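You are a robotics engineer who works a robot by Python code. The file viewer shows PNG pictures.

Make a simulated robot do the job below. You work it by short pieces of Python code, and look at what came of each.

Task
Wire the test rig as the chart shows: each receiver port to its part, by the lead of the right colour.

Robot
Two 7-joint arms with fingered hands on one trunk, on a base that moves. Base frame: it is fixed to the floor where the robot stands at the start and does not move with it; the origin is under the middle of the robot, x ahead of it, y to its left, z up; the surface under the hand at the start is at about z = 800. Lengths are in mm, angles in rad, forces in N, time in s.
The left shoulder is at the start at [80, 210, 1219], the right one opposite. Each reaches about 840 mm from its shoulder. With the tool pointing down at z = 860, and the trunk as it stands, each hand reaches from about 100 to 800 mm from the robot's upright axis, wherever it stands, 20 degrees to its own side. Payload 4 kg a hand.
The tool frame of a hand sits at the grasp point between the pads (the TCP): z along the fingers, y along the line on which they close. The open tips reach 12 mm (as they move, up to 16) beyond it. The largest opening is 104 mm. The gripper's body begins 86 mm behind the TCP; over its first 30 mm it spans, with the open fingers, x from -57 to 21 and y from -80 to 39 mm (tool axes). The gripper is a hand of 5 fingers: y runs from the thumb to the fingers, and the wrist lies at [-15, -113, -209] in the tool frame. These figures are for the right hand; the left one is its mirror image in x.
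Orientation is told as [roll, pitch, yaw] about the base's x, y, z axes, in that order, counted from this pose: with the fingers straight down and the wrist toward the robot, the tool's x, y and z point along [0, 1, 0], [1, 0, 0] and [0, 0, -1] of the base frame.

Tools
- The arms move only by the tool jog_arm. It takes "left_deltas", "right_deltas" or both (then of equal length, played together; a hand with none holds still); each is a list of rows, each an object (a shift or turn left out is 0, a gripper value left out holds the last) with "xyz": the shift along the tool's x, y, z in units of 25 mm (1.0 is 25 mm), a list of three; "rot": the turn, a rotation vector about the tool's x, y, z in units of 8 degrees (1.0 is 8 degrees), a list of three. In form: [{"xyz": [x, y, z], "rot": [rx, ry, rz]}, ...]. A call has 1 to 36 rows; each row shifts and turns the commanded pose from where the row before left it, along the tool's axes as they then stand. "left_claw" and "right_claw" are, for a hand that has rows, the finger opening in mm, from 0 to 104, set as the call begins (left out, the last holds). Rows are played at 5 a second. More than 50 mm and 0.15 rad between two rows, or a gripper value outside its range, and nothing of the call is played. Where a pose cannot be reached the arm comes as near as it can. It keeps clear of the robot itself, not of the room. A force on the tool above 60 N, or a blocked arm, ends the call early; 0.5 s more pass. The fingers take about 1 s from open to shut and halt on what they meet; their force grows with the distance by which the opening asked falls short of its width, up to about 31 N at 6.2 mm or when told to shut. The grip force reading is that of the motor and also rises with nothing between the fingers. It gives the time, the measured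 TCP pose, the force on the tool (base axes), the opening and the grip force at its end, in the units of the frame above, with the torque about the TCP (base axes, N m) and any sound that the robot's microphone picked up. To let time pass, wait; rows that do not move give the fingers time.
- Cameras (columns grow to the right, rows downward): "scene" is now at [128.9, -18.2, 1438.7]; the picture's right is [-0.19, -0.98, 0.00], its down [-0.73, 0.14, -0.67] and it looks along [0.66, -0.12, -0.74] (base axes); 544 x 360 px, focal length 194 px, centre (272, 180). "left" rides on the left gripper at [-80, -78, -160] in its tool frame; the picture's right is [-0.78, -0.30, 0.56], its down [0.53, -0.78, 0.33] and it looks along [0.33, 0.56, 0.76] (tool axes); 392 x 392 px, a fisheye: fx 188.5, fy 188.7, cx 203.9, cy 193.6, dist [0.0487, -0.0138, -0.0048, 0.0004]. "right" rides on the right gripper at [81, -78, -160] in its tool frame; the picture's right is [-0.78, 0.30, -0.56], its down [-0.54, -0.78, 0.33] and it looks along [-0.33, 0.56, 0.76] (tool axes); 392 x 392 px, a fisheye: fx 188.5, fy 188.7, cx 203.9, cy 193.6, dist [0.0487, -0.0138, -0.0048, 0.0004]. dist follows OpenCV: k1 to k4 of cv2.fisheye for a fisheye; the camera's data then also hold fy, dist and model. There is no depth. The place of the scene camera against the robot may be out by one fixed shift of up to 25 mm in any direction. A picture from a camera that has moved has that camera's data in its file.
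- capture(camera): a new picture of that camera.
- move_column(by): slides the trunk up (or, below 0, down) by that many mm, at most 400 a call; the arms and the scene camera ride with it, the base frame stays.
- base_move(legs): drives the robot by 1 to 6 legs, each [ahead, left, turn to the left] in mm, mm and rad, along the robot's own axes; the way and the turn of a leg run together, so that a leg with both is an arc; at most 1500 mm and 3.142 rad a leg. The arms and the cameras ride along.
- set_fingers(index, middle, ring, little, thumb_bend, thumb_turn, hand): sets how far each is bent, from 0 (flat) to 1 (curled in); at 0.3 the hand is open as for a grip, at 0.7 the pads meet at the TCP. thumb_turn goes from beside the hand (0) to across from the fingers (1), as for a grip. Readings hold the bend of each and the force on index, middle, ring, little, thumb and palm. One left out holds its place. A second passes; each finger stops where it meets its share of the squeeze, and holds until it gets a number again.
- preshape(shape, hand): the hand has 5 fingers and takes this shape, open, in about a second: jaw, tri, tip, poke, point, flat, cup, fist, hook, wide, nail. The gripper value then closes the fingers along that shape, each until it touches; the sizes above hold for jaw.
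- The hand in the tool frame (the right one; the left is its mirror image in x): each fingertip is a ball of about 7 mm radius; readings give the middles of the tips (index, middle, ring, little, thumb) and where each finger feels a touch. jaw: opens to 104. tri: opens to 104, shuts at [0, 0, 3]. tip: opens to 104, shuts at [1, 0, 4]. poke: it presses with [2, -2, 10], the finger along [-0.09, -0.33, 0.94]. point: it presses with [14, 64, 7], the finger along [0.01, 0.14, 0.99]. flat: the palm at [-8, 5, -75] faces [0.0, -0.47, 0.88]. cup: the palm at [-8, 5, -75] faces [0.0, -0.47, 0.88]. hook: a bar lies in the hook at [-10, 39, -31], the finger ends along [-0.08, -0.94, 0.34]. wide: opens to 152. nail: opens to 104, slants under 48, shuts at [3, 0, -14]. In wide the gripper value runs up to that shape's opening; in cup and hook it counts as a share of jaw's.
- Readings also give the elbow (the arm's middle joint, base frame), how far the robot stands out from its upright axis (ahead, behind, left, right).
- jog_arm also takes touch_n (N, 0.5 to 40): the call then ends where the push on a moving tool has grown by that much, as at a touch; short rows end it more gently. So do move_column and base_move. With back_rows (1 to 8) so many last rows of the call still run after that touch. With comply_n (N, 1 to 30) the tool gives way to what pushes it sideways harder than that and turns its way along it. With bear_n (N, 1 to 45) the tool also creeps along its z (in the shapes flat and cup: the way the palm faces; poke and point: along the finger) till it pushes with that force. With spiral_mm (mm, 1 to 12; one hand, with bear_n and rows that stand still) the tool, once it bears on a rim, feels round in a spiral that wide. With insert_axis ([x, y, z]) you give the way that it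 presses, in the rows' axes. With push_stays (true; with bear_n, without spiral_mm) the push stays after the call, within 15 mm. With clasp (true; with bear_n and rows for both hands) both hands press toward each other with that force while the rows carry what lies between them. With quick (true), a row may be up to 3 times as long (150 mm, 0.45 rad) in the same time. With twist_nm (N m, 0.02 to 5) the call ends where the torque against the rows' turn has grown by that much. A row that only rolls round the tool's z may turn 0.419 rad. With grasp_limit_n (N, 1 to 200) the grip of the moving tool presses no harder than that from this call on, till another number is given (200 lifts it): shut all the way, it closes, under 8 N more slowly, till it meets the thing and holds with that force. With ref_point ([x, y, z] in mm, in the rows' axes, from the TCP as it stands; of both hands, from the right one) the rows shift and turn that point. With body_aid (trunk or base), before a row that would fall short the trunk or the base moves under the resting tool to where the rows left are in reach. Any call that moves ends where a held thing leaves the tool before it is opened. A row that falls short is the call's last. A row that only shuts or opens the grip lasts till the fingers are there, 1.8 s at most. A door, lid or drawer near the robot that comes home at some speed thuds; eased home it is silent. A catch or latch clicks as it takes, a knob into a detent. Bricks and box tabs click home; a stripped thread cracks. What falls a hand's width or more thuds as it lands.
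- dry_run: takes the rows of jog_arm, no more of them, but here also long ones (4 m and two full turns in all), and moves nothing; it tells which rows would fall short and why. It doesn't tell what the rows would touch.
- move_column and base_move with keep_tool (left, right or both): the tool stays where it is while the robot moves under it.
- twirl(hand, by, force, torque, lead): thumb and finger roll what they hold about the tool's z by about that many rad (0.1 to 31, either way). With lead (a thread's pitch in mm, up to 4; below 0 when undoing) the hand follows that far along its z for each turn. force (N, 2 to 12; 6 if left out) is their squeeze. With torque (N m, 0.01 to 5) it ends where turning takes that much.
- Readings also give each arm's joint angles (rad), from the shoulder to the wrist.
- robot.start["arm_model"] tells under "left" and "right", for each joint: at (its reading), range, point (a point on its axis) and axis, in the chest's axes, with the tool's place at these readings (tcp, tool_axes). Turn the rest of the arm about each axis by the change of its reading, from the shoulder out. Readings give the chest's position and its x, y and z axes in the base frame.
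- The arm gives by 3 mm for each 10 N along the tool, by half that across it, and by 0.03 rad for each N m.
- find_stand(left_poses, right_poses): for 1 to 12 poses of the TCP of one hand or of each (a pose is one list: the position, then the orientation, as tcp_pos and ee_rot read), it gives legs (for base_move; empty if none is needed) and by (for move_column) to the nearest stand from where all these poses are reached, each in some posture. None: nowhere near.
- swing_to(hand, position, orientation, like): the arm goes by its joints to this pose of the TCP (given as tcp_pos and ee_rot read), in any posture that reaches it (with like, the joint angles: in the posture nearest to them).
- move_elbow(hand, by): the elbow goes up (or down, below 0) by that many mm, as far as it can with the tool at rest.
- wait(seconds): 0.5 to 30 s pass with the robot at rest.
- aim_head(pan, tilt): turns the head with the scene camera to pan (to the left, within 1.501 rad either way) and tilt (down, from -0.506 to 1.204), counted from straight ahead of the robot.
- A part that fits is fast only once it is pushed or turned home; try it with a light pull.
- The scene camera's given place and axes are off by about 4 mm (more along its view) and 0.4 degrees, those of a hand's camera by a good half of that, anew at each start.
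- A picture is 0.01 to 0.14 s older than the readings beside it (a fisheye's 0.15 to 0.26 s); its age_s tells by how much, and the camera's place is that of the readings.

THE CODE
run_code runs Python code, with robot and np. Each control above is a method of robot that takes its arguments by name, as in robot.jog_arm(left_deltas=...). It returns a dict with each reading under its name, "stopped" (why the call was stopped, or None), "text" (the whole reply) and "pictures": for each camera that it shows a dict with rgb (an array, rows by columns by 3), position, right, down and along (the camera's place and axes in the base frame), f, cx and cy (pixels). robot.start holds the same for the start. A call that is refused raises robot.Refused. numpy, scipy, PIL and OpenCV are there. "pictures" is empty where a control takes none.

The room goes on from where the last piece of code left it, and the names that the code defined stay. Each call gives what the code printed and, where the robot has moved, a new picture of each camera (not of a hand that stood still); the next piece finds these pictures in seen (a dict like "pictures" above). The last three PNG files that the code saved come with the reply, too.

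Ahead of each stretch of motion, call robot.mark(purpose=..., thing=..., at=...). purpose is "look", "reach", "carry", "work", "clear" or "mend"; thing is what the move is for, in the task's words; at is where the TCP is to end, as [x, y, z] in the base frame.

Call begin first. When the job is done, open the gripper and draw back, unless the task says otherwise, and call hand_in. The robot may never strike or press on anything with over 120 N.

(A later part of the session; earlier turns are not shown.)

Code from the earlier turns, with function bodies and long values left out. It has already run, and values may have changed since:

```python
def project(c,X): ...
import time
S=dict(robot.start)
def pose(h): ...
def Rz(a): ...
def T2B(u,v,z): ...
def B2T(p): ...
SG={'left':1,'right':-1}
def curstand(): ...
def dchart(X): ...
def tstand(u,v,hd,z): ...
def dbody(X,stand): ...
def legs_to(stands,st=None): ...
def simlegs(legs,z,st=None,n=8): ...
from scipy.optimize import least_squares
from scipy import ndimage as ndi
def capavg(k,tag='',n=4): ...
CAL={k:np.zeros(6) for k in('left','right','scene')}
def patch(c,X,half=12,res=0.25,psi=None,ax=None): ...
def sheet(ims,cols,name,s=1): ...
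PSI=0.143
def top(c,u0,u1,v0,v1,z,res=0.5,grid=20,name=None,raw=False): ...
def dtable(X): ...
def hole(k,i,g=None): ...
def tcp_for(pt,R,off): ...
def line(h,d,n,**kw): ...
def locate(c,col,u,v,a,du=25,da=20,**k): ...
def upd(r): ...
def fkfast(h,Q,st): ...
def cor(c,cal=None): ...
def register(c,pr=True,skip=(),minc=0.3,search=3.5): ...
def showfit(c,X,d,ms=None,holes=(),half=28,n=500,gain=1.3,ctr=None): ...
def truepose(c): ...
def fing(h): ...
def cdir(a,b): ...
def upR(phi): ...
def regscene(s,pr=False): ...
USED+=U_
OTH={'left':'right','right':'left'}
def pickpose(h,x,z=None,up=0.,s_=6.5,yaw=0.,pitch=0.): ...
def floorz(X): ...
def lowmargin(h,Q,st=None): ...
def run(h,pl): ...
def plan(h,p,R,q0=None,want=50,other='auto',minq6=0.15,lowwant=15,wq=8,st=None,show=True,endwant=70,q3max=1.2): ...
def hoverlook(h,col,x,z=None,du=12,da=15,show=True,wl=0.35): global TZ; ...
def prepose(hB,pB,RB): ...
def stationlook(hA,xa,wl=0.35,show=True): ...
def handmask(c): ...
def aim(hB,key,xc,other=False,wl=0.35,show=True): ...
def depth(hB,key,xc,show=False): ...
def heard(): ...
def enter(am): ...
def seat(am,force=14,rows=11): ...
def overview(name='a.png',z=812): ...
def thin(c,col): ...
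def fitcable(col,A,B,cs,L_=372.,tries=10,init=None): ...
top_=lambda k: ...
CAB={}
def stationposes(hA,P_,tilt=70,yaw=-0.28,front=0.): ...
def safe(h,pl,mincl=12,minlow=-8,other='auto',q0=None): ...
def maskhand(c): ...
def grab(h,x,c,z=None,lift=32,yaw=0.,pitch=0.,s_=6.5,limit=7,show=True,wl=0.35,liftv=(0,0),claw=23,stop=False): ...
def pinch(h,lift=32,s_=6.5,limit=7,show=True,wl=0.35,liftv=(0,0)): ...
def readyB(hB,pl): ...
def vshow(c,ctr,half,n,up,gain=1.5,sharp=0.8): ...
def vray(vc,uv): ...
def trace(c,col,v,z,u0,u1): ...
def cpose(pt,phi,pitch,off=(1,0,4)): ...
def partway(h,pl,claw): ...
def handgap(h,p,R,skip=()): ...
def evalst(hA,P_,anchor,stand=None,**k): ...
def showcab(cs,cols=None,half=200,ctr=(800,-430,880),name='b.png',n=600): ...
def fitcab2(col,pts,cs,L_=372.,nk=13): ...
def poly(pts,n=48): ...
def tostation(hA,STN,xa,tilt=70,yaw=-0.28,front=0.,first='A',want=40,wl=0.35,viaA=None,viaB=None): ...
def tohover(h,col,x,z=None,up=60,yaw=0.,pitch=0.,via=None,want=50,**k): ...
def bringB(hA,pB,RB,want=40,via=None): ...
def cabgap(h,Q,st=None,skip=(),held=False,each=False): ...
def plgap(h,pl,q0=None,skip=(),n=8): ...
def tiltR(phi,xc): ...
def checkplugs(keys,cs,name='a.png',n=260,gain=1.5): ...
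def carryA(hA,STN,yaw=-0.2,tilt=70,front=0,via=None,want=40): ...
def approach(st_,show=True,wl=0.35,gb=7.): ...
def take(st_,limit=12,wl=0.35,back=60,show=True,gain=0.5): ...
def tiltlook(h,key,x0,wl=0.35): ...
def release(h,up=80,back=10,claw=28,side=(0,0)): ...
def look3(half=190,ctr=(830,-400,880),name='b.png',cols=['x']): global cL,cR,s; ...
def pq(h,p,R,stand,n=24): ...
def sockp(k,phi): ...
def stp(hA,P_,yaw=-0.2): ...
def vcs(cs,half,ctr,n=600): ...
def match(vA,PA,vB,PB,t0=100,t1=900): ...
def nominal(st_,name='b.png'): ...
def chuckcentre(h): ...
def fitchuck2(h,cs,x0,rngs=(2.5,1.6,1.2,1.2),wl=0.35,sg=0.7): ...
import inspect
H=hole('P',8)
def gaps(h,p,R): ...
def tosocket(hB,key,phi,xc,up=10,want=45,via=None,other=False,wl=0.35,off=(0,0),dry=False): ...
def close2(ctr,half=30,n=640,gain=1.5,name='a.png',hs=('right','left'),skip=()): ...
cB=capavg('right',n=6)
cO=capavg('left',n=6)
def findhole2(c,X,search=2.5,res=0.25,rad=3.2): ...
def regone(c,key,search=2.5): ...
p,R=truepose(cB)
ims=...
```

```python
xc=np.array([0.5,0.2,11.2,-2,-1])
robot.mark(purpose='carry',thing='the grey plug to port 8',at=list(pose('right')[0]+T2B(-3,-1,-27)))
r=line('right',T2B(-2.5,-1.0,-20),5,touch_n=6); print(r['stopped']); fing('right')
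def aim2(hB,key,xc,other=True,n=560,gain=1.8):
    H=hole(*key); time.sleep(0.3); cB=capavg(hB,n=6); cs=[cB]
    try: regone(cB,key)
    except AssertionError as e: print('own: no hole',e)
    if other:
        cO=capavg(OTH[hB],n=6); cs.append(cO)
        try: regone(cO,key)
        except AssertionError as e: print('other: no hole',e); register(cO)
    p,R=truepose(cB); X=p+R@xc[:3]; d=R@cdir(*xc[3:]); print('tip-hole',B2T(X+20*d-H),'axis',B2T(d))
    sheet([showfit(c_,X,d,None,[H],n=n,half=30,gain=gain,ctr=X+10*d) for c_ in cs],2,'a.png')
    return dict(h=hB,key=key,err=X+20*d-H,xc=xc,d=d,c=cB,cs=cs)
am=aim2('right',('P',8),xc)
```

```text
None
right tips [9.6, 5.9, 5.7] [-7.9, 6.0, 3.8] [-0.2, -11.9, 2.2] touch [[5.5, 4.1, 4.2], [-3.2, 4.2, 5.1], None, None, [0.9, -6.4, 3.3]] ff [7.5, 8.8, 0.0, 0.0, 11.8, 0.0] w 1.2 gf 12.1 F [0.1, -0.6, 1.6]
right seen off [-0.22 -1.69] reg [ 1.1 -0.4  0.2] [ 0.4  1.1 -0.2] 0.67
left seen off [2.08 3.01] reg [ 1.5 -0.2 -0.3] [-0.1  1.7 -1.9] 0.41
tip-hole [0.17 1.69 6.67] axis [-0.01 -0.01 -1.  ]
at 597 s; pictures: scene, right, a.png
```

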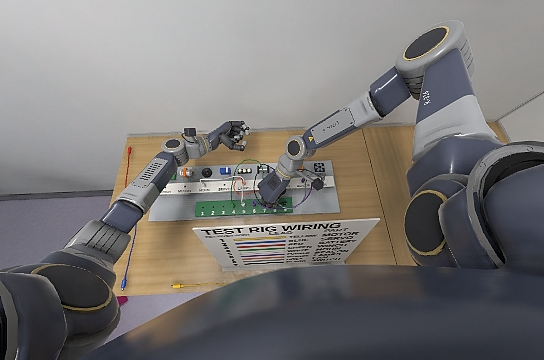

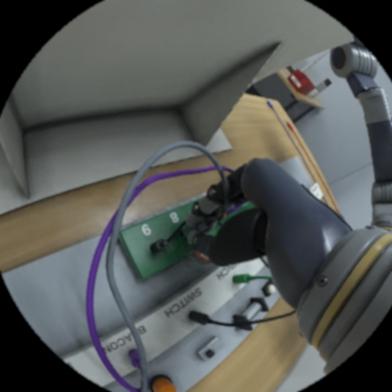

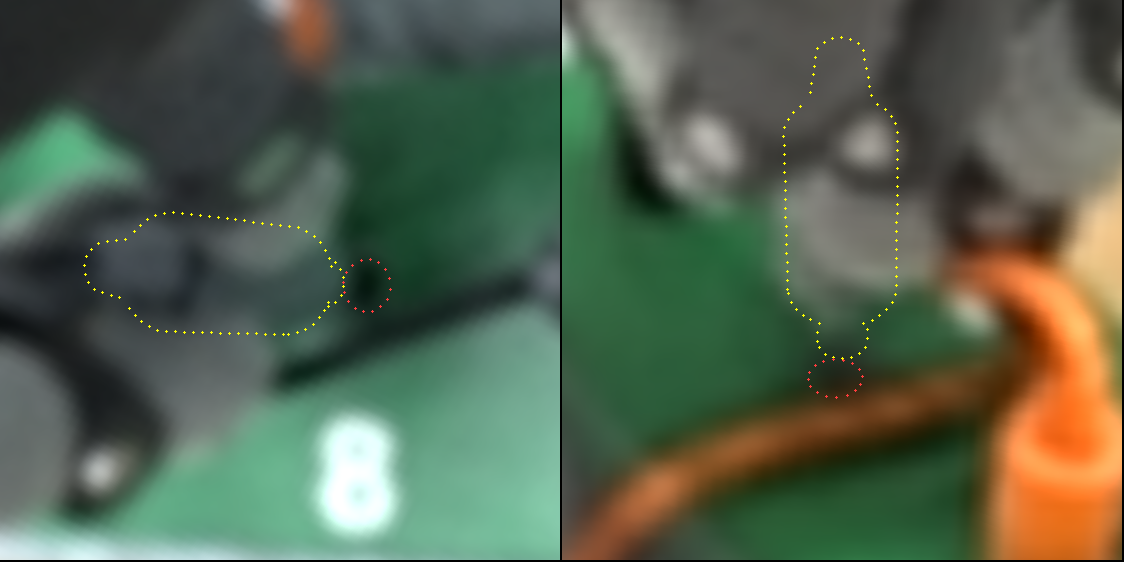

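```python
am['err']=T2B(0.3,1.0,6.5); t=enter(am)
```

```text
no holes
tip-hole [-0.52  0.89 -4.63] holes 0 F [-1.1, 0.6, -0.3] ff [8.3, 10.1, 0.0, 0.1, 10.8, 0.1] [] | stopped in row 6 (right hand): the force on the tool changed by as much as was asked; the commanded pose now lies on the row's line, as far along as the tool got
at 599 s; pictures: scene, right
```

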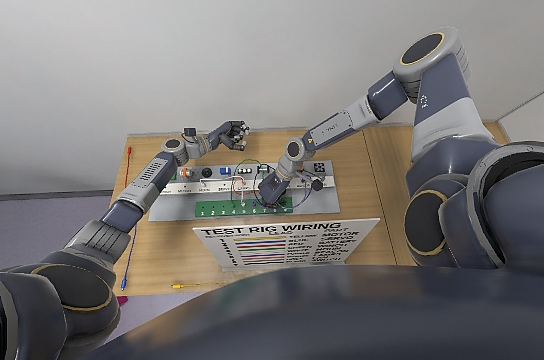

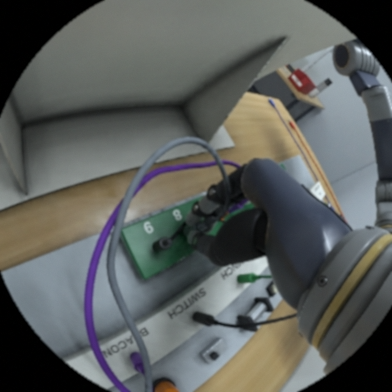

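```python
ok,t=seat(am); print(ok)
cs=close2(H+[0,0,15],half=35,n=560,gain=1.8)
```

```text
no holes
tip-hole [-0.35 -0.47 -8.21] holes 0 F [-0.54, 1.23, 11.2] ff [9.4, 10.6, 0.0, 0.1, 12.3, 0.0] [] | None
False
no holes
at 601 s; pictures: scene, right, a.png
```

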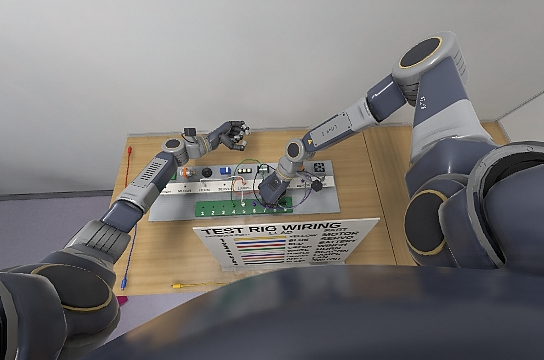

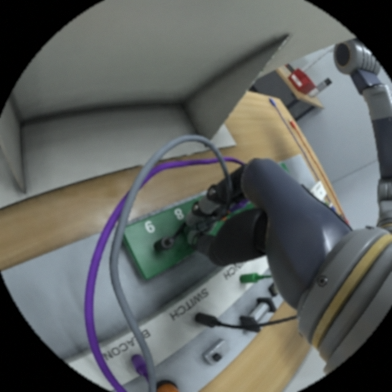

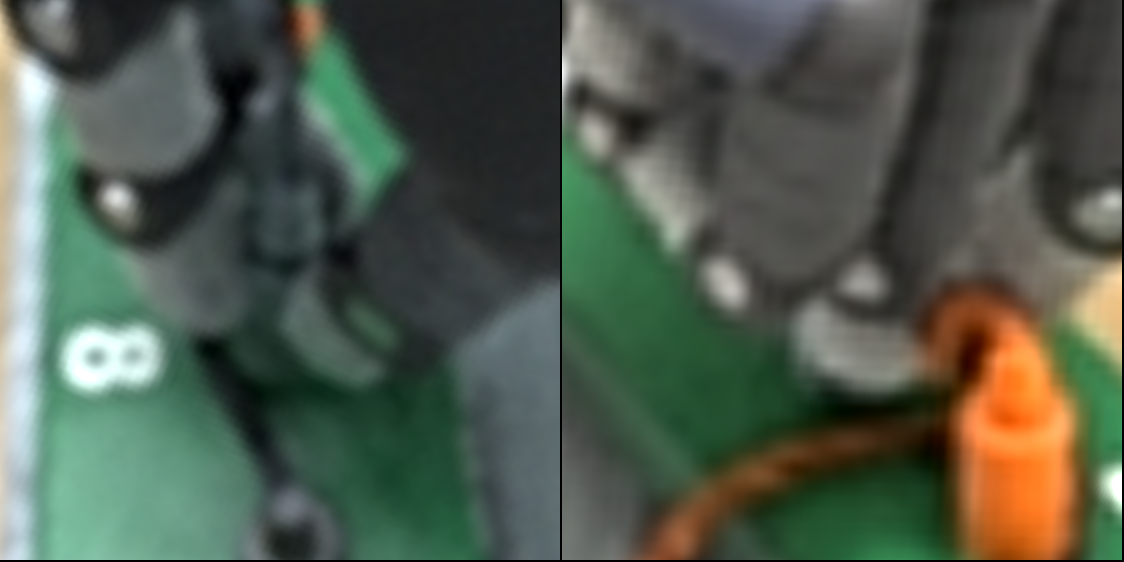

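```python
ok,t=seat(am,force=17,rows=8); print(ok); fing('right')
```

```text
no holes
tip-hole [ -0.55   0.08 -10.2 ] holes 0 F [-0.74, 0.86, 15.14] ff [10.0, 10.7, 0.0, 0.0, 13.9, 0.1] ['heard: snap'] | None
True
right tips [9.6, 5.9, 5.7] [-8.6, 5.6, 3.2] [-0.2, -11.9, 2.2] touch [[6.1, 4.3, 3.6], [-3.9, 3.1, 7.3], None, None, [0.7, -6.0, 2.8]] ff [10.0, 10.7, 0.0, 0.0, 13.9, 0.1] w 1.4 gf 11.7 F [-0.74, 0.86, 15.14]
at 603 s; pictures: scene
```

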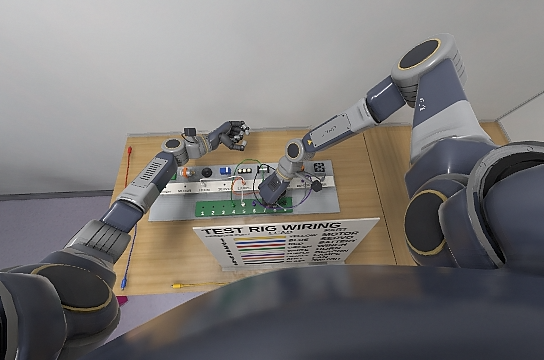

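```python
USED.append(('P',8)); release('right',up=105,back=30,claw=26)
look3(half=160,ctr=(790,-500,880)); print(B2T(pose('right')[0]),S['right_ft_force'])
```

```text
F [-1.2, 0.1, -0.2] [0.0, 0.0, 0.0, 0.1, 0.1, 0.1]
no holes
[ 778.71 -450.78  949.3 ] [-1.2, 0.1, -0.2]
at 607 s; pictures: scene, right, b.png
```

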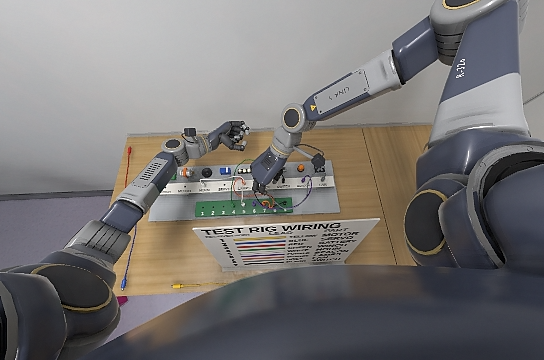

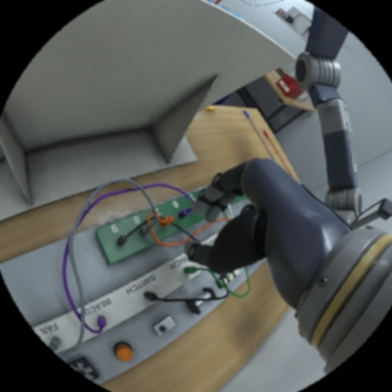

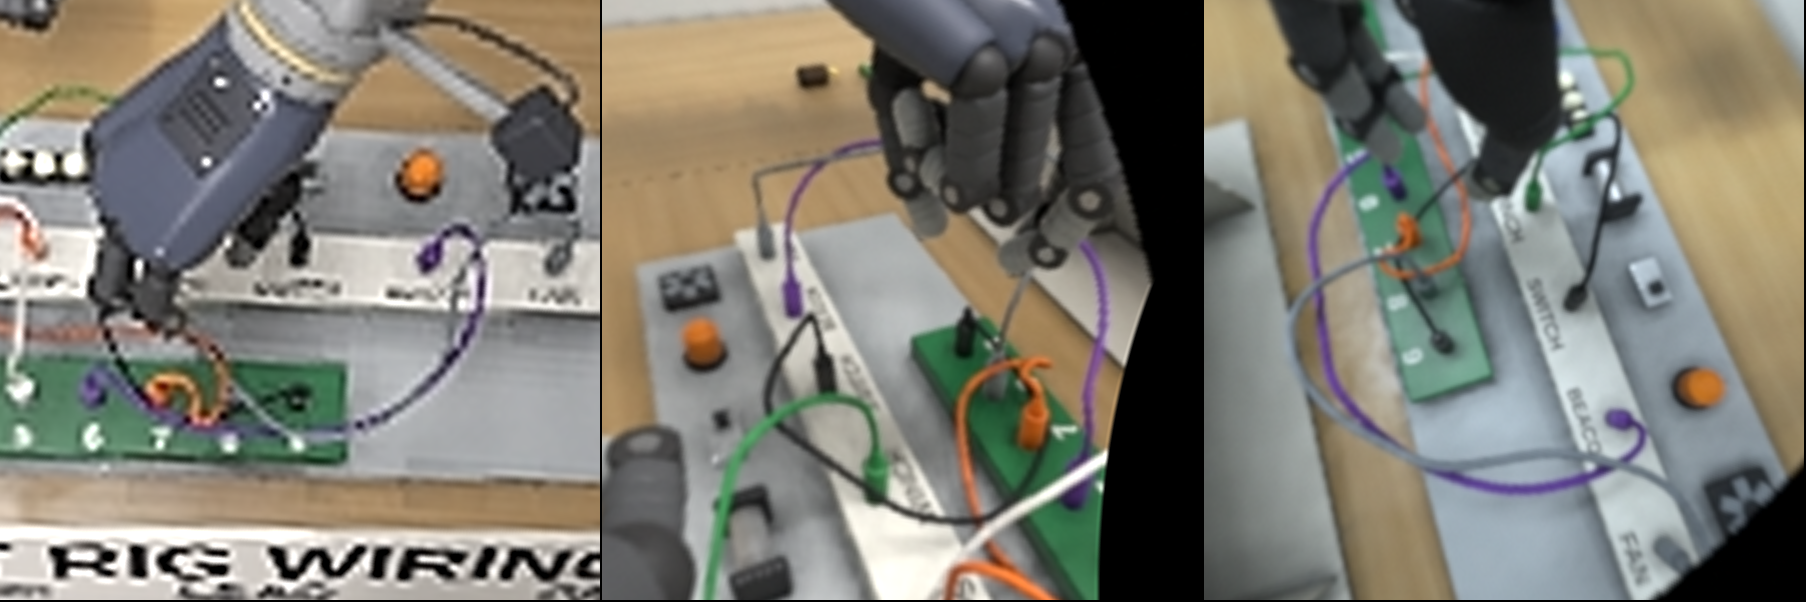

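```python
CAB['grey']=poly([(748,-466,859),(742,-466,890),(728,-475,925),(715,-510,950),(735,-560,950),(790,-590,935),(845,-640,900),(834,-656,859)]) if 'poly' in globals() else None
print(CAB['grey'][:3],B2T(CAB['grey'][:3]))
print({k:v for k,v in S.items() if 'stands out' in k or 'out' in k})
for k in ('white','green','orange'): print(k,B2T(CAB[k])[::3].round().tolist())
for key in [('S',4),('P',3),('P',2),('P',1),('S',1),('S',2)]:
    for h,phis in (('left',(-45,-70,-90,-110,-135,-160)),('right',(45,70,90,110,135,160))):
        o=[]
        for phi in phis:
            R=upR(phi); p=tcp_for(hole(*key)-[0,0,9],R,np.array([0,2,30.])); g=gaps(h,p,R); o.append('%d:%s'%(phi,','.join('%s%d'%(k[0],v) for k,v in g.items() if v<20)))
        print(key,h,o)
```

```text
[[ 806.78 -354.64  859.  ]
 [ 805.96 -354.7   866.44]
 [ 804.7  -354.77  873.99]] [[ 748.   -466.    859.  ]
 [ 747.19 -465.94  866.44]
 [ 745.92 -465.83  873.99]]
{'stands out': [561.0, 270.0, 428.0, 424.0], "right joints allow a turn about the tool's z of": [0.698, -4.538], "left joints allow a turn about the tool's z of": [0.873, -2.443]}
white [[748.0, -352.0, 859.0], [743.0, -353.0, 879.0], [753.0, -353.0, 897.0], [770.0, -353.0, 906.0], [788.0, -353.0, 901.0], [807.0, -352.0, 888.0], [825.0, -349.0, 875.0], [839.0, -341.0, 864.0], [849.0, -327.0, 857.0], [853.0, -307.0, 855.0], [854.0, -286.0, 858.0], [854.0, -267.0, 864.0], [853.0, -249.0, 872.0], [849.0, -230.0, 880.0], [841.0, -210.0, 884.0], [835.0, -199.0, 875.0]]
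green [[748.0, -314.0, 859.0], [767.0, -307.0, 851.0], [787.0, -303.0, 846.0], [808.0, -302.0, 844.0], [830.0, -304.0, 844.0], [852.0, -307.0, 846.0], [872.0, -312.0, 850.0], [890.0, -322.0, 855.0], [904.0, -338.0, 862.0], [911.0, -357.0, 870.0], [911.0, -378.0, 875.0], [905.0, -399.0, 880.0], [891.0, -415.0, 884.0], [872.0, -424.0, 888.0], [850.0, -428.0, 886.0], [834.0, -428.0, 875.0]]
orange [[748.0, -428.0, 859.0], [752.0, -437.0, 881.0], [759.0, -457.0, 878.0], [766.0, -467.0, 861.0], [770.0, -458.0, 842.0], [774.0, -440.0, 830.0], [777.0, -419.0, 827.0], [778.0, -397.0, 828.0], [778.0, -376.0, 832.0], [779.0, -356.0, 838.0], [783.0, -337.0, 847.0], [791.0, -323.0, 862.0], [802.0, -319.0, 882.0], [816.0, -326.0, 897.0], [828.0, -340.0, 892.0], [834.0, -352.0, 872.0]]
('S', 4) left ['-45:g8,w5', '-70:g3,w8', '-90:o19,g2,w2', '-110:o9,g2,w-8', '-135:o5,g5,w2', '-160:o-5,g12,w7']
('S', 4) right ['45:o-3,g1,w-1', '70:o-1,g-3,w-7', '90:o2,g-3,w3', '110:o16,g-1,w4', '135:g5,w2', '160:g13,w2']
('P', 3) left ['-45:o14,g11', '-70:g10', '-90:o15,g6', '-110:o17,g11', '-135:g17,w14', '-160:g17,w19']
('P', 3) right ['45:o18', '70:g11,w18', '90:g6,w6', '110:o17,g5,w6', '135:o6,g7,w19', '160:o15,g13']
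('P', 2) left ['-45:', '-70:', '-90:', '-110:', '-135:', '-160:']
('P', 2) right ['45:', '70:', '90:', '110:', '135:', '160:']
('P', 1) left ['-45:', '-70:', '-90:', '-110:', '-135:', '-160:']
('P', 1) right ['45:', '70:', '90:', '110:', '135:', '160:']
('S', 1) left ['-45:', '-70:', '-90:', '-110:', '-135:', '-160:']
('S', 1) right ['45:', '70:', '90:', '110:', '135:', '160:']
('S', 2) left ['-45:', '-70:', '-90:', '-110:', '-135:', '-160:']
('S', 2) right ['45:', '70:', '90:w14', '110:', '135:', '160:']
at 607 s; pictures: none, as the robot has not moved
```

```python
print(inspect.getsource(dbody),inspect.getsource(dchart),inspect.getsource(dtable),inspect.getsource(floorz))
def stpo(hA,P_,yaw=-0.2,tilt=70):
    (pA,RA),(pB,RB)=stationposes(hA,T2B(*P_),tilt,yaw,0); return [(hA,pA,RA),(OTH[hA],*prepose(OTH[hA],pB,RB))]
PS={'bfR':[('right',*pickpose('right',(926,50,0)))],'bfL':[('left',*pickpose('left',(926,50,0)))],
 'rfR':[('right',*pickpose('right',(1017,140,5)))],'rfL':[('left',*pickpose('left',(1017,140,5)))],
 'bt':[('left',*pickpose('left',(590,-35,135),yaw=-15))],'rt':[('left',*pickpose('left',(620,35,120),yaw=-15))],
 'S4L':[('left',*sockp(('S',4),-120))],'S4R':[('right',*sockp(('S',4),130))],'P2R':[('right',*sockp(('P',2),110))],'P3R':[('right',*sockp(('P',3),135))],'P3L':[('left',*sockp(('P',3),-135))],
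 'S1R':[('right',*sockp(('S',1),90))],'S1L':[('left',*sockp(('S',1),-90))],
 'stL':stpo('left',(780,-50,950)),'stR':stpo('right',(820,-50,950))}
t0=time.time(); print(list(PS))
for u in (250,320,390):
  for v in (-200,-80,40):
    for hd in (-0.25,0.15):
      for z in (1290,):
        st=tstand(u,v,hd,z); print(u,v,hd,z,' '.join('%s:%d'%(k,min(max(pq(h,p,R,st)[0],-99) for h,p,R in L_)) for k,L_ in PS.items()))
print(time.time()-t0)
```

```text
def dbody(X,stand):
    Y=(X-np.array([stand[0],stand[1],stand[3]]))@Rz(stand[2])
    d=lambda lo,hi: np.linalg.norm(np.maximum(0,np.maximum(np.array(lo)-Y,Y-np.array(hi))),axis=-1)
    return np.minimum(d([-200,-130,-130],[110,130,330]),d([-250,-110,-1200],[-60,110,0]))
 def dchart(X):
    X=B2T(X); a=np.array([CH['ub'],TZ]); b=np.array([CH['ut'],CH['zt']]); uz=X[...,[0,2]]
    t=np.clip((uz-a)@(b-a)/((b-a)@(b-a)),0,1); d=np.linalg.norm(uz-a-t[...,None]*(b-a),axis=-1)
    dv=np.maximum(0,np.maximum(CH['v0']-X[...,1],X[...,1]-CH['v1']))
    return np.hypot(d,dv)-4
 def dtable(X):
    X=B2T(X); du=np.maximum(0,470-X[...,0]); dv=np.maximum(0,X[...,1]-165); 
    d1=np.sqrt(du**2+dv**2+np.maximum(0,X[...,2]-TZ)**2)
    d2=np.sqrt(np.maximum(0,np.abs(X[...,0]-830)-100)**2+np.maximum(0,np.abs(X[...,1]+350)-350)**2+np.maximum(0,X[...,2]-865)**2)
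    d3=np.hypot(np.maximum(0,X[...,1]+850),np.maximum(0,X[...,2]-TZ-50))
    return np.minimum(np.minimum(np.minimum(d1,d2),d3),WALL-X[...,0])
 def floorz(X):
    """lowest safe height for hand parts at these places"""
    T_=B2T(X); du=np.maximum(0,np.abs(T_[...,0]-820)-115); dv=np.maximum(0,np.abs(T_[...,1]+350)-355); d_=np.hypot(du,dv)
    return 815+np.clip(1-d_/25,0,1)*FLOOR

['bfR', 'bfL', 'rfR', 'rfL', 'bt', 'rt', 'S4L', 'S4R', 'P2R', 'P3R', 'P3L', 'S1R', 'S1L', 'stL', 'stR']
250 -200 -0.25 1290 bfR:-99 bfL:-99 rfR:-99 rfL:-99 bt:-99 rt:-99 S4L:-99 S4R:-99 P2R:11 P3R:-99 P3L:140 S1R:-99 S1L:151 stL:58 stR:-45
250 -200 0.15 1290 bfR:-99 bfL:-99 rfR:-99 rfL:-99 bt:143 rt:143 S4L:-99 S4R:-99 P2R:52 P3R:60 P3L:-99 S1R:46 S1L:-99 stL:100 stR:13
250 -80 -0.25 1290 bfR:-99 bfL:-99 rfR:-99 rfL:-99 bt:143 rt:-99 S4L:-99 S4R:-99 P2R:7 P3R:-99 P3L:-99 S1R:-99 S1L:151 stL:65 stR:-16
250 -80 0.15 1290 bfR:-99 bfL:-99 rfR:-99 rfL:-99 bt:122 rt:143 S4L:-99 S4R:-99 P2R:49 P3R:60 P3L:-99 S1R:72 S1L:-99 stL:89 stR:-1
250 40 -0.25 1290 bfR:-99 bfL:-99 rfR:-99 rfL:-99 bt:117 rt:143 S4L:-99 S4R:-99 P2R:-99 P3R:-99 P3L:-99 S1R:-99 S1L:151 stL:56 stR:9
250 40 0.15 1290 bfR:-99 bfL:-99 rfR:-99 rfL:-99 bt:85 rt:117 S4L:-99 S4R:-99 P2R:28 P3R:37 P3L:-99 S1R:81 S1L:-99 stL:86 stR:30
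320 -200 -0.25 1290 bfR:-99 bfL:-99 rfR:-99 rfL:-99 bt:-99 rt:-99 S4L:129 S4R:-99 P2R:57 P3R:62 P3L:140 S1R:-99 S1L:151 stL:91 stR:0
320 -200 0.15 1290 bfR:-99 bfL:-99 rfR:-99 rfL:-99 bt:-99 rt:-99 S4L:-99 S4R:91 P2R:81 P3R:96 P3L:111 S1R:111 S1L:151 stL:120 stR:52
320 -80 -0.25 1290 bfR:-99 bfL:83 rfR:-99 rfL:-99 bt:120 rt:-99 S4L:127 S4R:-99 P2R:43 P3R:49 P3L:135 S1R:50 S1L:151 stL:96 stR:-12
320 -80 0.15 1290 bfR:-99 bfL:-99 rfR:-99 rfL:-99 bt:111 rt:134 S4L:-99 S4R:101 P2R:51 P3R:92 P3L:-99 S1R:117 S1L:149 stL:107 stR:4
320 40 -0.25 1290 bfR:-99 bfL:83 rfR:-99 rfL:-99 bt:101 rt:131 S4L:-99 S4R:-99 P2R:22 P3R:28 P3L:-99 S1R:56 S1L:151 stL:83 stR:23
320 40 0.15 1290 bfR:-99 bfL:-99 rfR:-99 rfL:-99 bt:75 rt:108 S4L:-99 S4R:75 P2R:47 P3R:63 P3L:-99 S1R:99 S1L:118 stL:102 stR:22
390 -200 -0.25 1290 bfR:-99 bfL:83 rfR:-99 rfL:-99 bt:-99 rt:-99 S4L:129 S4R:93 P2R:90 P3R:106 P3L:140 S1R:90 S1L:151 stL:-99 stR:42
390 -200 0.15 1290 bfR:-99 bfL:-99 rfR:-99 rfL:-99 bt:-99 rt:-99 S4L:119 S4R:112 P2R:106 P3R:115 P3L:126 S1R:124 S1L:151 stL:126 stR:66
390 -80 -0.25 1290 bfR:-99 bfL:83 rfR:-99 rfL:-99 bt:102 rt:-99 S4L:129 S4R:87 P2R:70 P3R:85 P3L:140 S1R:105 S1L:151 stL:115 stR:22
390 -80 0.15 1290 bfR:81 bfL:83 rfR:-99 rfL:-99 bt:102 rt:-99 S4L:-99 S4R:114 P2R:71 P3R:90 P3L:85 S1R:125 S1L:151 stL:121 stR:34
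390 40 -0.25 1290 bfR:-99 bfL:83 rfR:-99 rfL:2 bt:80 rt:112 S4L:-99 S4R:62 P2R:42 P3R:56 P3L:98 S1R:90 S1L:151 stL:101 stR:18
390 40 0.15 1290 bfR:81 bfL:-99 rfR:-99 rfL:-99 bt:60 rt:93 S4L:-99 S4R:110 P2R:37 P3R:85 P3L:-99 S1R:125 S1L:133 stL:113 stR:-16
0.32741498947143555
at 607 s; pictures: none, as the robot has not moved
```

```python
def leglat(u,v,hd): d=Rz(-hd)[:2,:2]@np.array([565-u,105-v]); return d.round()
def ev(st,names): return {k:int(min(max(pq(h,p,R,st)[0],-99) for h,p,R in PS[k])) for k in names}
PS['rfL15']=[('left',*pickpose('left',(1017,140,5),yaw=15))]
PS['stL']=stpo('left',(850,-120,950)); PS['stL2']=stpo('left',(850,-220,960)); PS['S2R']=[('right',*sockp(('S',2),110))]; PS['P1R']=[('right',*sockp(('P',1),110))]
for (u,v,hd) in [(410,-175,-0.5),(440,-195,-0.5),(470,-210,-0.5),(440,-200,-0.35),(470,-215,-0.35),(410,-190,-0.35),(450,-215,-0.2),(470,-220,-0.2)]:
    for z in (1240,1290):
        print((u,v,hd,z),leglat(u,v,hd),ev(tstand(u,v,hd,z),['bfL','rfL','rfL15','stL','stL2','S4R','S4L','P3R','P2R','S1R']))
print()
for (u,v,hd) in [(200,-100,0.15),(250,-150,0.15),(250,-200,0.35),(300,-200,0.35),(200,-200,0.5),(300,-250,0.6),(250,-100,0.35)]:
    st=tstand(u,v,hd,1290)
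    print((u,v,hd),leglat(u,v,hd),[[int(max(pq('left',*pickpose('left',(x_[0],x_[1],a)),st)[0],-99)) for a in (110,135,160,180)] for x_ in [(505,45),(590,-35),(595,105),(490,-125)]],ev(st,['P3R','P2R','S1R','S2R','P1R','stL']))
```

```text
(410, -175, -0.5, 1240) [  2. 320.] {'bfL': 83, 'rfL': 2, 'rfL15': 32, 'stL': -99, 'stL2': 80, 'S4R': 59, 'S4L': 129, 'P3R': 68, 'P2R': 61, 'S1R': 69}
(410, -175, -0.5, 1290) [  2. 320.] {'bfL': 83, 'rfL': -99, 'rfL15': 32, 'stL': -99, 'stL2': 80, 'S4R': 64, 'S4L': 129, 'P3R': 74, 'P2R': 64, 'S1R': 68}
(440, -195, -0.5, 1240) [-34. 323.] {'bfL': 83, 'rfL': 2, 'rfL15': 32, 'stL': -99, 'stL2': -99, 'S4R': 77, 'S4L': 129, 'P3R': 83, 'P2R': 75, 'S1R': 76}
(440, -195, -0.5, 1290) [-34. 323.] {'bfL': 83, 'rfL': -99, 'rfL15': 32, 'stL': -99, 'stL2': -99, 'S4R': 93, 'S4L': 129, 'P3R': 90, 'P2R': 78, 'S1R': 73}
(470, -210, -0.5, 1240) [-68. 322.] {'bfL': 83, 'rfL': 2, 'rfL15': 32, 'stL': -99, 'stL2': -99, 'S4R': 69, 'S4L': 129, 'P3R': 85, 'P2R': 89, 'S1R': 77}
(470, -210, -0.5, 1290) [-68. 322.] {'bfL': 83, 'rfL': 2, 'rfL15': 32, 'stL': -99, 'stL2': -99, 'S4R': 110, 'S4L': 129, 'P3R': 107, 'P2R': 91, 'S1R': 79}
(440, -200, -0.35, 1240) [ 13. 329.] {'bfL': 83, 'rfL': 2, 'rfL15': 32, 'stL': 98, 'stL2': 80, 'S4R': 79, 'S4L': 129, 'P3R': 96, 'P2R': 95, 'S1R': 75}
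(440, -200, -0.35, 1290) [ 13. 329.] {'bfL': 83, 'rfL': -99, 'rfL15': 32, 'stL': -99, 'stL2': 80, 'S4R': 104, 'S4L': 129, 'P3R': 116, 'P2R': 97, 'S1R': 95}
(470, -215, -0.35, 1240) [-20. 333.] {'bfL': 83, 'rfL': 2, 'rfL15': 32, 'stL': -99, 'stL2': -99, 'S4R': 83, 'S4L': 129, 'P3R': 93, 'P2R': 95, 'S1R': 76}
(470, -215, -0.35, 1290) [-20. 333.] {'bfL': 83, 'rfL': 2, 'rfL15': 32, 'stL': -99, 'stL2': -99, 'S4R': 113, 'S4L': 129, 'P3R': 122, 'P2R': 108, 'S1R': 94}
(410, -190, -0.35, 1240) [ 44. 330.] {'bfL': 83, 'rfL': -99, 'rfL15': 32, 'stL': 98, 'stL2': 80, 'S4R': 70, 'S4L': 129, 'P3R': 95, 'P2R': 82, 'S1R': 69}
(410, -190, -0.35, 1290) [ 44. 330.] {'bfL': 83, 'rfL': -99, 'rfL15': -99, 'stL': 98, 'stL2': 80, 'S4R': 88, 'S4L': 129, 'P3R': 100, 'P2R': 86, 'S1R': 87}
(450, -215, -0.2, 1240) [ 49. 336.] {'bfL': 83, 'rfL': 2, 'rfL15': 32, 'stL': 98, 'stL2': 80, 'S4R': 90, 'S4L': 129, 'P3R': 97, 'P2R': 98, 'S1R': 85}
(450, -215, -0.2, 1290) [ 49. 336.] {'bfL': 83, 'rfL': -99, 'rfL15': 32, 'stL': 98, 'stL2': 80, 'S4R': 114, 'S4L': 129, 'P3R': 111, 'P2R': 106, 'S1R': 106}
(470, -220, -0.2, 1240) [ 29. 337.] {'bfL': 83, 'rfL': 2, 'rfL15': 32, 'stL': 98, 'stL2': 80, 'S4R': 90, 'S4L': 129, 'P3R': 95, 'P2R': 95, 'S1R': 84}
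(470, -220, -0.2, 1290) [ 29. 337.] {'bfL': 83, 'rfL': -99, 'rfL15': 32, 'stL': -99, 'stL2': 80, 'S4R': 114, 'S4L': 129, 'P3R': 112, 'P2R': 110, 'S1R': 105}

(200, -100, 0.15) [392. 148.] [[138, 147, 136, 133], [138, 124, 97, 72], [143, 143, 143, 143], [98, 88, 82, 68]] {'P3R': 30, 'P2R': 30, 'S1R': -99, 'S2R': -99, 'P1R': 30, 'stL': -99}
(250, -150, 0.15) [350. 205.] [[-99, -99, 140, 143], [143, 138, 97, 72], [143, 143, 143, 143], [103, 93, 90, 68]] {'P3R': 61, 'P2R': 52, 'S1R': 57, 'S2R': 53, 'P1R': 52, 'stL': 98}
(250, -200, 0.35) [400. 178.] [[-99, -99, 145, 143], [143, 139, 97, 72], [143, 143, 143, 143], [115, 99, 93, 68]] {'P3R': 90, 'P2R': 75, 'S1R': 91, 'S2R': 79, 'P1R': 76, 'stL': -99}
(300, -200, 0.35) [354. 196.] [[-99, -99, -99, 143], [143, 139, 97, 72], [143, 143, 143, 143], [108, 94, 84, 68]] {'P3R': 113, 'P2R': 93, 'S1R': 113, 'S2R': 101, 'P1R': 96, 'stL': 98}
(200, -200, 0.5) [467.  93.] [[158, 152, 140, 133], [138, 123, 97, 72], [143, 143, 143, 135], [111, 96, 86, 68]] {'P3R': 67, 'P2R': 55, 'S1R': 68, 'S2R': 69, 'P1R': 56, 'stL': -99}
(300, -250, 0.6) [419. 143.] [[-99, -99, 145, 143], [143, 138, 97, 72], [143, 143, 143, 143], [112, 106, 91, 68]] {'P3R': 120, 'P2R': 101, 'S1R': 113, 'S2R': 119, 'P1R': 104, 'stL': -99}
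(250, -100, 0.35) [366.  85.] [[-99, 129, 118, 115], [120, 105, 96, 72], [143, 143, 139, 132], [79, 67, 60, 57]] {'P3R': 68, 'P2R': 53, 'S1R': 91, 'S2R': 96, 'P1R': 55, 'stL': -99}
at 607 s; pictures: none, as the robot has not moved
```

```python
print(curstand(),B2T(np.r_[curstand()[:2],0]),curstand()[2]-PSI)
for (u,v,hd) in [(450,-215,-0.2),(470,-220,-0.2),(470,-215,-0.3),(455,-210,-0.27)]:
    for z in (1270,1300,1335):
        print((u,v,hd,z),leglat(u,v,hd),ev(tstand(u,v,hd,z),['bfL','rfL','rfL15','stL','stL2','S4R','S4L','P3R','P2R','S1R']))
F_=tstand(460,-213,-0.25,curstand()[3]); legs=legs_to([F_]); print(legs); res,st=simlegs(legs,curstand()[3]); print(res.round())
def ridegap(legs,z=None,n=8):
    st=np.array(curstand()); 
    if z: st[3]=z
    for a,l,t in legs:
        for k in range(n):
            st[:2]+=(Rz(st[2]+t/n/2)@np.array([a,l,0])/n)[:2]; st[2]+=t/n; o=[]
            for h in SG:
                p,R,pts=fkfast(h,np.array(S[h+'_joint angles'])[None],tuple(st)); o.append((h,B2T(p[0]).round().tolist(),round(handgap(h,p[0],R[0]))))
            print(o)
ridegap(legs)
```

```text
(526.1, -395.3, 0.319, 1334.9) [ 464.39 -466.24    0.  ] 0.17600000000000002
(450, -215, -0.2, 1270) [ 49. 336.] {'bfL': 83, 'rfL': -99, 'rfL15': 32, 'stL': 98, 'stL2': 80, 'S4R': 110, 'S4L': 129, 'P3R': 99, 'P2R': 98, 'S1R': 103}
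(450, -215, -0.2, 1300) [ 49. 336.] {'bfL': 83, 'rfL': -99, 'rfL15': -99, 'stL': 98, 'stL2': 80, 'S4R': 114, 'S4L': 129, 'P3R': 116, 'P2R': 106, 'S1R': 105}
(450, -215, -0.2, 1335) [ 49. 336.] {'bfL': 83, 'rfL': -99, 'rfL15': -99, 'stL': 98, 'stL2': 80, 'S4R': 114, 'S4L': 129, 'P3R': 128, 'P2R': 106, 'S1R': 102}
(470, -220, -0.2, 1270) [ 29. 337.] {'bfL': 83, 'rfL': 2, 'rfL15': 32, 'stL': 98, 'stL2': 80, 'S4R': 111, 'S4L': 129, 'P3R': 100, 'P2R': 98, 'S1R': 104}
(470, -220, -0.2, 1300) [ 29. 337.] {'bfL': 83, 'rfL': -99, 'rfL15': 32, 'stL': -99, 'stL2': 80, 'S4R': 114, 'S4L': 129, 'P3R': 118, 'P2R': 113, 'S1R': 107}
(470, -220, -0.2, 1335) [ 29. 337.] {'bfL': 83, 'rfL': -99, 'rfL15': -99, 'stL': 98, 'stL2': 80, 'S4R': 114, 'S4L': 129, 'P3R': 137, 'P2R': 112, 'S1R': 103}
(470, -215, -0.3, 1270) [ -4. 334.] {'bfL': 83, 'rfL': 2, 'rfL15': 32, 'stL': -99, 'stL2': -99, 'S4R': 105, 'S4L': 129, 'P3R': 113, 'P2R': 111, 'S1R': 98}
(470, -215, -0.3, 1300) [ -4. 334.] {'bfL': 83, 'rfL': -99, 'rfL15': 32, 'stL': -99, 'stL2': -99, 'S4R': 114, 'S4L': 129, 'P3R': 130, 'P2R': 112, 'S1R': 98}
(470, -215, -0.3, 1335) [ -4. 334.] {'bfL': 83, 'rfL': -99, 'rfL15': 32, 'stL': -99, 'stL2': -99, 'S4R': 114, 'S4L': 129, 'P3R': 137, 'P2R': 112, 'S1R': 93}
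(455, -210, -0.27, 1270) [ 22. 333.] {'bfL': 83, 'rfL': 2, 'rfL15': 32, 'stL': -99, 'stL2': 80, 'S4R': 106, 'S4L': 129, 'P3R': 115, 'P2R': 109, 'S1R': 99}
(455, -210, -0.27, 1300) [ 22. 333.] {'bfL': 83, 'rfL': -99, 'rfL15': 32, 'stL': -99, 'stL2': 80, 'S4R': 114, 'S4L': 129, 'P3R': 132, 'P2R': 110, 'S1R': 100}
(455, -210, -0.27, 1335) [ 22. 333.] {'bfL': 83, 'rfL': -99, 'rfL15': -99, 'stL': 98, 'stL2': 80, 'S4R': 114, 'S4L': 129, 'P3R': 135, 'P2R': 100, 'S1R': 96}
[[-13.86398778254435, 254.82792339166946, -0.42600000000000005]]
[[71. 72. 72. 72. 73. 74. 74. 75.]
 [72. 72. 72. 72. 64. 57. 50. 44.]]
[('left', [943.0, -385.0, 956.0], 70), ('right', [769.0, -437.0, 951.0], 39)]
[('left', [940.0, -380.0, 956.0], 70), ('right', [764.0, -422.0, 951.0], 38)]
[('left', [938.0, -374.0, 956.0], 71), ('right', [759.0, -407.0, 951.0], 41)]
[('left', [935.0, -368.0, 956.0], 73), ('right', [755.0, -392.0, 951.0], 43)]
[('left', [933.0, -362.0, 956.0], 74), ('right', [753.0, -376.0, 951.0], 42)]
[('left', [932.0, -356.0, 956.0], 76), ('right', [751.0, -360.0, 951.0], 44)]
[('left', [931.0, -349.0, 956.0], 78), ('right', [749.0, -344.0, 951.0], 38)]
[('left', [930.0, -343.0, 956.0], 80), ('right', [749.0, -329.0, 951.0], 38)]
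at 607 s; pictures: none, as the robot has not moved
```

```python
for stn in [(455,-210,-0.27,1300),(460,-213,-0.27,1335),(445,-205,-0.27,1270)]:
    st=tstand(*stn); print(stn,ev(st,['bfL','rfL15']))
    for P_ in [(850,-120,950),(900,-120,950),(930,-100,945),(900,-180,955),(880,-60,945),(820,-120,950)]:
        print('  ',P_,[[int(pq(h,p,R,st)[0]) for h,p,R in stpo('left',P_,yaw=y,tilt=tl)] for y,tl in ((-0.2,70),(-0.45,70),(0.,70),(-0.2,60))])
```

```text
(455, -210, -0.27, 1300) {'bfL': 83, 'rfL15': 32}
   (850, -120, 950) [[-998, 140], [105, 141], [-998, 119], [-998, 143]]
   (900, -120, 950) [[98, 109], [105, 140], [88, 69], [121, 114]]
   (930, -100, 945) [[106, 79], [114, 130], [95, 39], [126, 84]]
   (900, -180, 955) [[78, 109], [81, 148], [76, 69], [109, 114]]
   (880, -60, 945) [[129, 128], [129, 131], [-998, 89], [150, 128]]
   (820, -120, 950) [[-998, 141], [105, 114], [-998, 138], [-998, 142]]
(460, -213, -0.27, 1335) {'bfL': 83, 'rfL15': -99}
   (850, -120, 950) [[-998, 148], [105, 142], [-998, 119], [-998, 142]]
   (900, -120, 950) [[98, 109], [105, 148], [88, 69], [121, 114]]
   (930, -100, 945) [[106, 79], [114, 130], [95, 39], [126, 84]]
   (900, -180, 955) [[78, 109], [81, 159], [76, 69], [109, 114]]
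   (880, -60, 945) [[129, 129], [129, 136], [-998, 89], [150, 128]]
   (820, -120, 950) [[-998, 151], [105, 114], [-998, 145], [-998, 145]]
(445, -205, -0.27, 1270) {'bfL': 83, 'rfL15': 32}
   (850, -120, 950) [[98, 133], [105, 138], [-998, 119], [121, 125]]
   (900, -120, 950) [[98, 109], [105, 133], [88, 69], [121, 114]]
   (930, -100, 945) [[106, 79], [114, 125], [95, 39], [126, 84]]
   (900, -180, 955) [[78, 109], [81, 142], [76, 69], [109, 109]]
   (880, -60, 945) [[129, 118], [129, 126], [-998, 89], [150, 109]]
   (820, -120, 950) [[-998, 137], [105, 114], [-998, 131], [-998, 129]]
at 607 s; pictures: none, as the robot has not moved
```

```python
F_=tstand(455,-210,-0.27,curstand()[3]); legs=legs_to([F_]); res,st=simlegs(legs,curstand()[3]); print(legs,res.min(1))
robot.mark(purpose='reach',thing='a plug of the blue lead',at=list(pickpose('left',(926,50,0))[0]))
r=upd(robot.base_move(legs=legs)); print(r['stopped'],heard(),B2T(np.r_[curstand()[:2],0]),curstand()[2]-PSI,curstand()[3])
r=upd(robot.aim_head(pan=0.62,tilt=1.1))
time.sleep(0.3); s=capavg('scene'); regscene(s); top(s,440,1110,-420,200,807,0.8,40,'a.png'); print(B2T(pose('left')[0]),B2T(pose('right')[0]))
```

```text
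[[-21.601737526001006, 257.64706365160697, -0.44600000000000006]] [71.06 35.38]
None [] [ 458.43 -218.56    0.  ] -0.273 1334.7
[ 924.77 -356.94  952.2 ] [ 744.13 -338.    948.5 ]
at 611 s; pictures: scene, right, left, a.png
```

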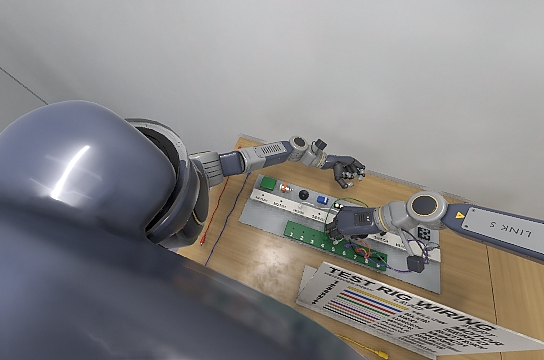

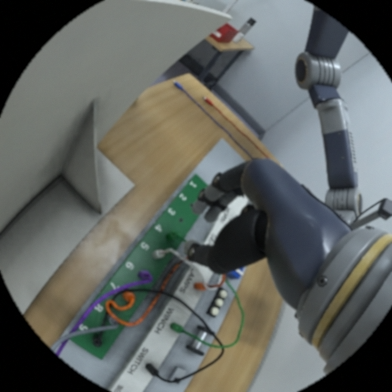

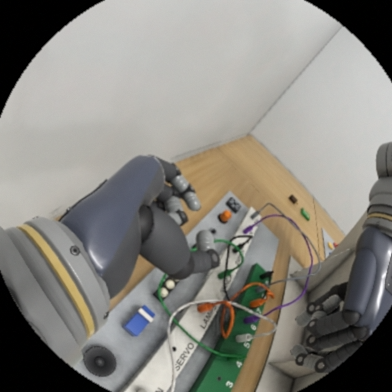

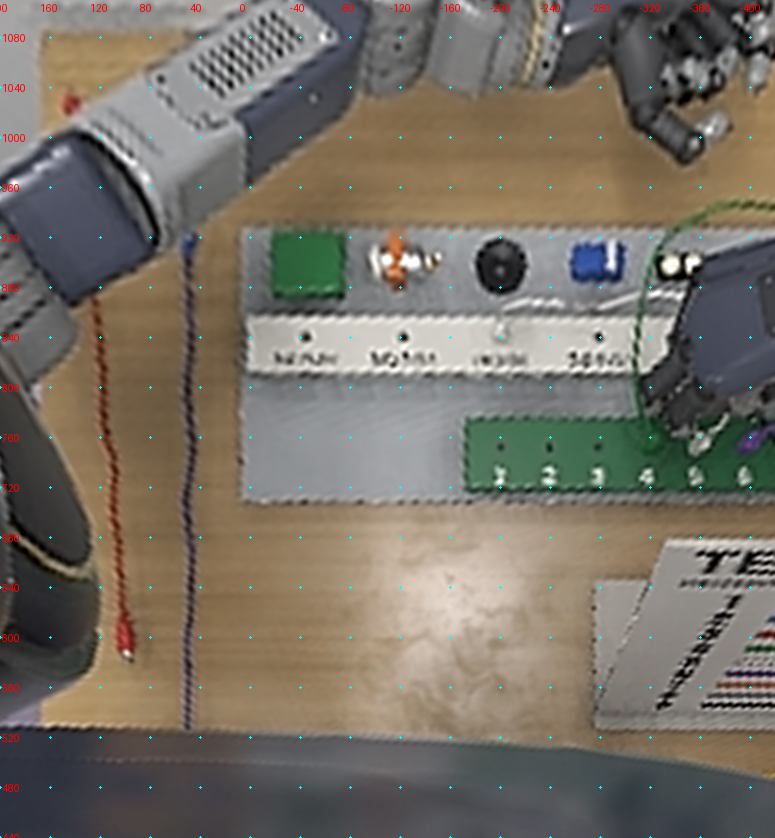

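```python
pl=safe('left',plan('left',*pickpose('left',(926.5,49.5,0),up=55),want=50)); plgap('left',pl)
xk,ch=tohover('left','blue',(926.5,49.5,0),up=55)
```

```text
direct q [ 1.42  1.02 -1.82  1.07  1.87 -1.16 -1.78] E [ 680.  205. 1182.] cl [79. 66. 57. 52. 52. 57. 67. 83.] low [91. 72. 55. 57. 56. 48. 29. 12.] [[939.0, -314.0, 936.0], [955.0, -235.0, 907.0], [963.0, -146.0, 881.0], [958.0, -50.0, 861.0]]
direct q [ 1.42  1.02 -1.82  1.07  1.87 -1.16 -1.78] E [ 680.  205. 1182.] cl [79. 66. 57. 52. 52. 57. 67. 83.] low [91. 72. 55. 57. 56. 48. 29. 12.] [[939.0, -314.0, 936.0], [955.0, -235.0, 907.0], [963.0, -146.0, 881.0], [958.0, -50.0, 861.0]]
left at [934.6  48.4 848.1] elbow [ 675.  200. 1171.] dq 0.10 []
blue search [926.5  49.5   0. ] 0.98 fit [926.39  48.64  -0.34] 0.08
at 613 s; pictures: scene, left, a.png
```

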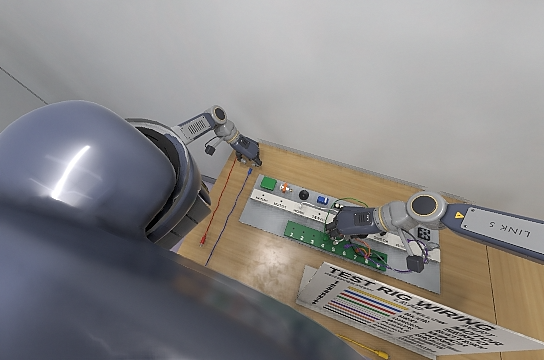

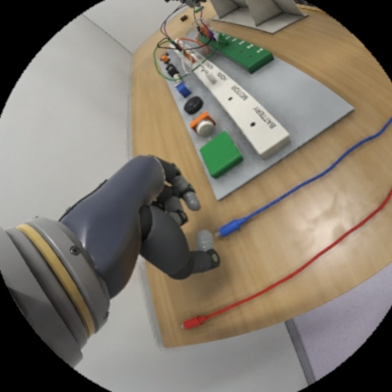

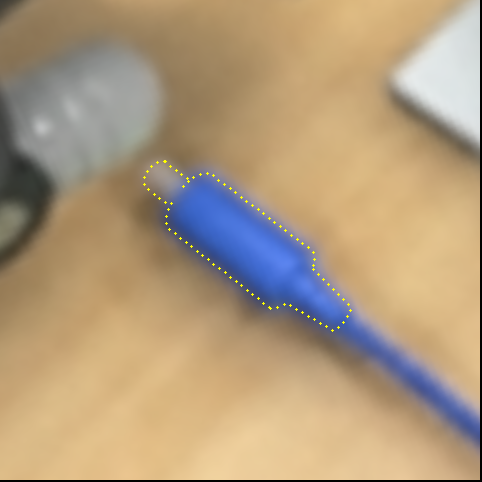

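```python
xr,_=locate(ch,'red',1017,140,5,du=20,da=15)
xa=grab('left',xk,ch,s_=6.3,liftv=(-8,-8),lift=48); print(xa)
```

```text
red search [1019.5  139.5    5. ] 0.84 fit [1017.65  139.05    5.  ] 0.20
down [933.44  27.72 807.42 934.38  66.72 807.85] [2.1, 0.1, 0.1, 0.0, 0.4, 0.1] [-0.15, 0.0, 0.94]
shut [6.3, 0.1, 0.0, 0.0, 5.0, 0.0] 8.6
left tips [-3.6, 10.5, -13.7]  [-2.0, -13.3, -15.6] touch [[-3.4, 4.0, -13.5], None, None, None, [-2.4, -6.4, -13.8]] ff [5.2, 0.0, 0.0, 0.0, 5.1, 0.0] w 7.9 gf 7.3 F [-0.8, 0.1, 0.5]
own [-10.47  -2.38 -13.7   -0.02   3.01] sd [0.6 0.7 1.1 4.4 2.5] rms 0.09
[-10.47  -2.38 -13.7   -0.02   3.01]
at 620 s; pictures: scene, left, b.png
```

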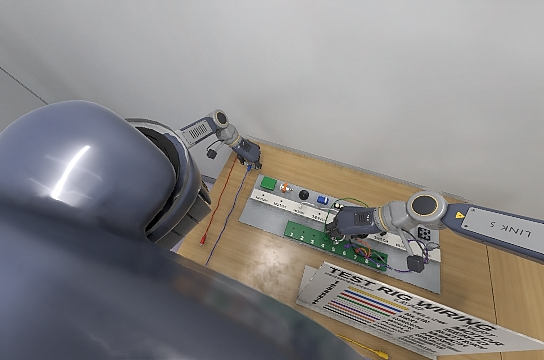

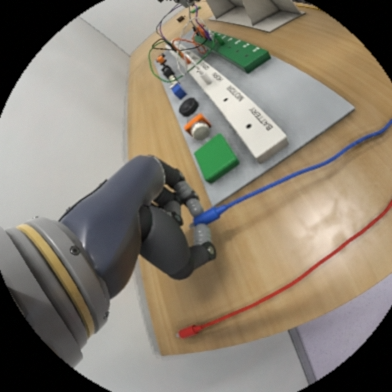

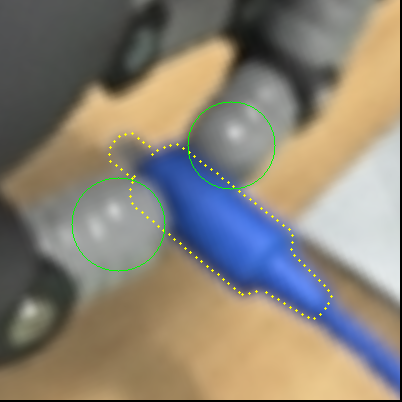

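```python
evalst('left',(890,-150,952),T2B(600,-10,805),tilt=70,yaw=-0.3)
(pA,RA),_=stationposes('left',T2B(890,-150,952),70,-0.3,0); print([pq(h,p,R,curstand()) for h,p,R in stpo('left',(890,-150,952),yaw=-0.3)])
pl=plan('left',pA,RA,want=40); plgap('left',pl)
```

```text
(890, -150, 952) {'tilt': 70, 'yaw': -0.3} clA 88 clB 145 140 gapA 71 gapB 80 109 need 438 wallB 102
[(np.float64(88.10938920994636), np.float64(1.4043370760598484)), (np.float64(139.58519826059126), np.float64(1.208244983740272))]
via [ 1.54  1.15 -2.02  1.36  2.25 -1.01 -1.4 ] q [ 1.65  0.89 -2.21  1.4   2.71 -0.7  -0.82] E [ 623.  201. 1154.] cl [ 91.  97. 105. 117. 133. 138. 119.  89.] low [-0. 11. 35. 48. 57. 59. 55. 45.] [[929.0, 26.0, 852.0], [916.0, -4.0, 886.0], [894.0, -32.0, 918.0], [884.0, -95.0, 923.0], [886.0, -147.0, 935.0]]
at 620 s; pictures: none, as the robot has not moved
```

```python
(pA,RA),(pB,RB)=stationposes('left',T2B(890,-150,952),70,-0.3,0)
robot.mark(purpose='carry',thing='the blue plug, to the other hand',at=list(pA)); run('left',safe('left',pl)); fing('left')
look3(half=220,ctr=(790,-120,880))
```

```text
left at [ 888.  -161.1  938.2] elbow [ 610.  197. 1141.] dq 0.13 []
left tips [-3.6, 10.5, -13.7]  [-3.4, -13.3, -14.8] touch [[-3.1, 4.9, -14.3], None, None, None, [-2.8, -6.6, -14.7]] ff [5.0, 0.0, 0.1, 0.1, 5.0, 0.1] w 7.4 gf 7.3 F [-0.2, -0.3, -0.5]
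at 623 s; pictures: scene, left, b.png
```

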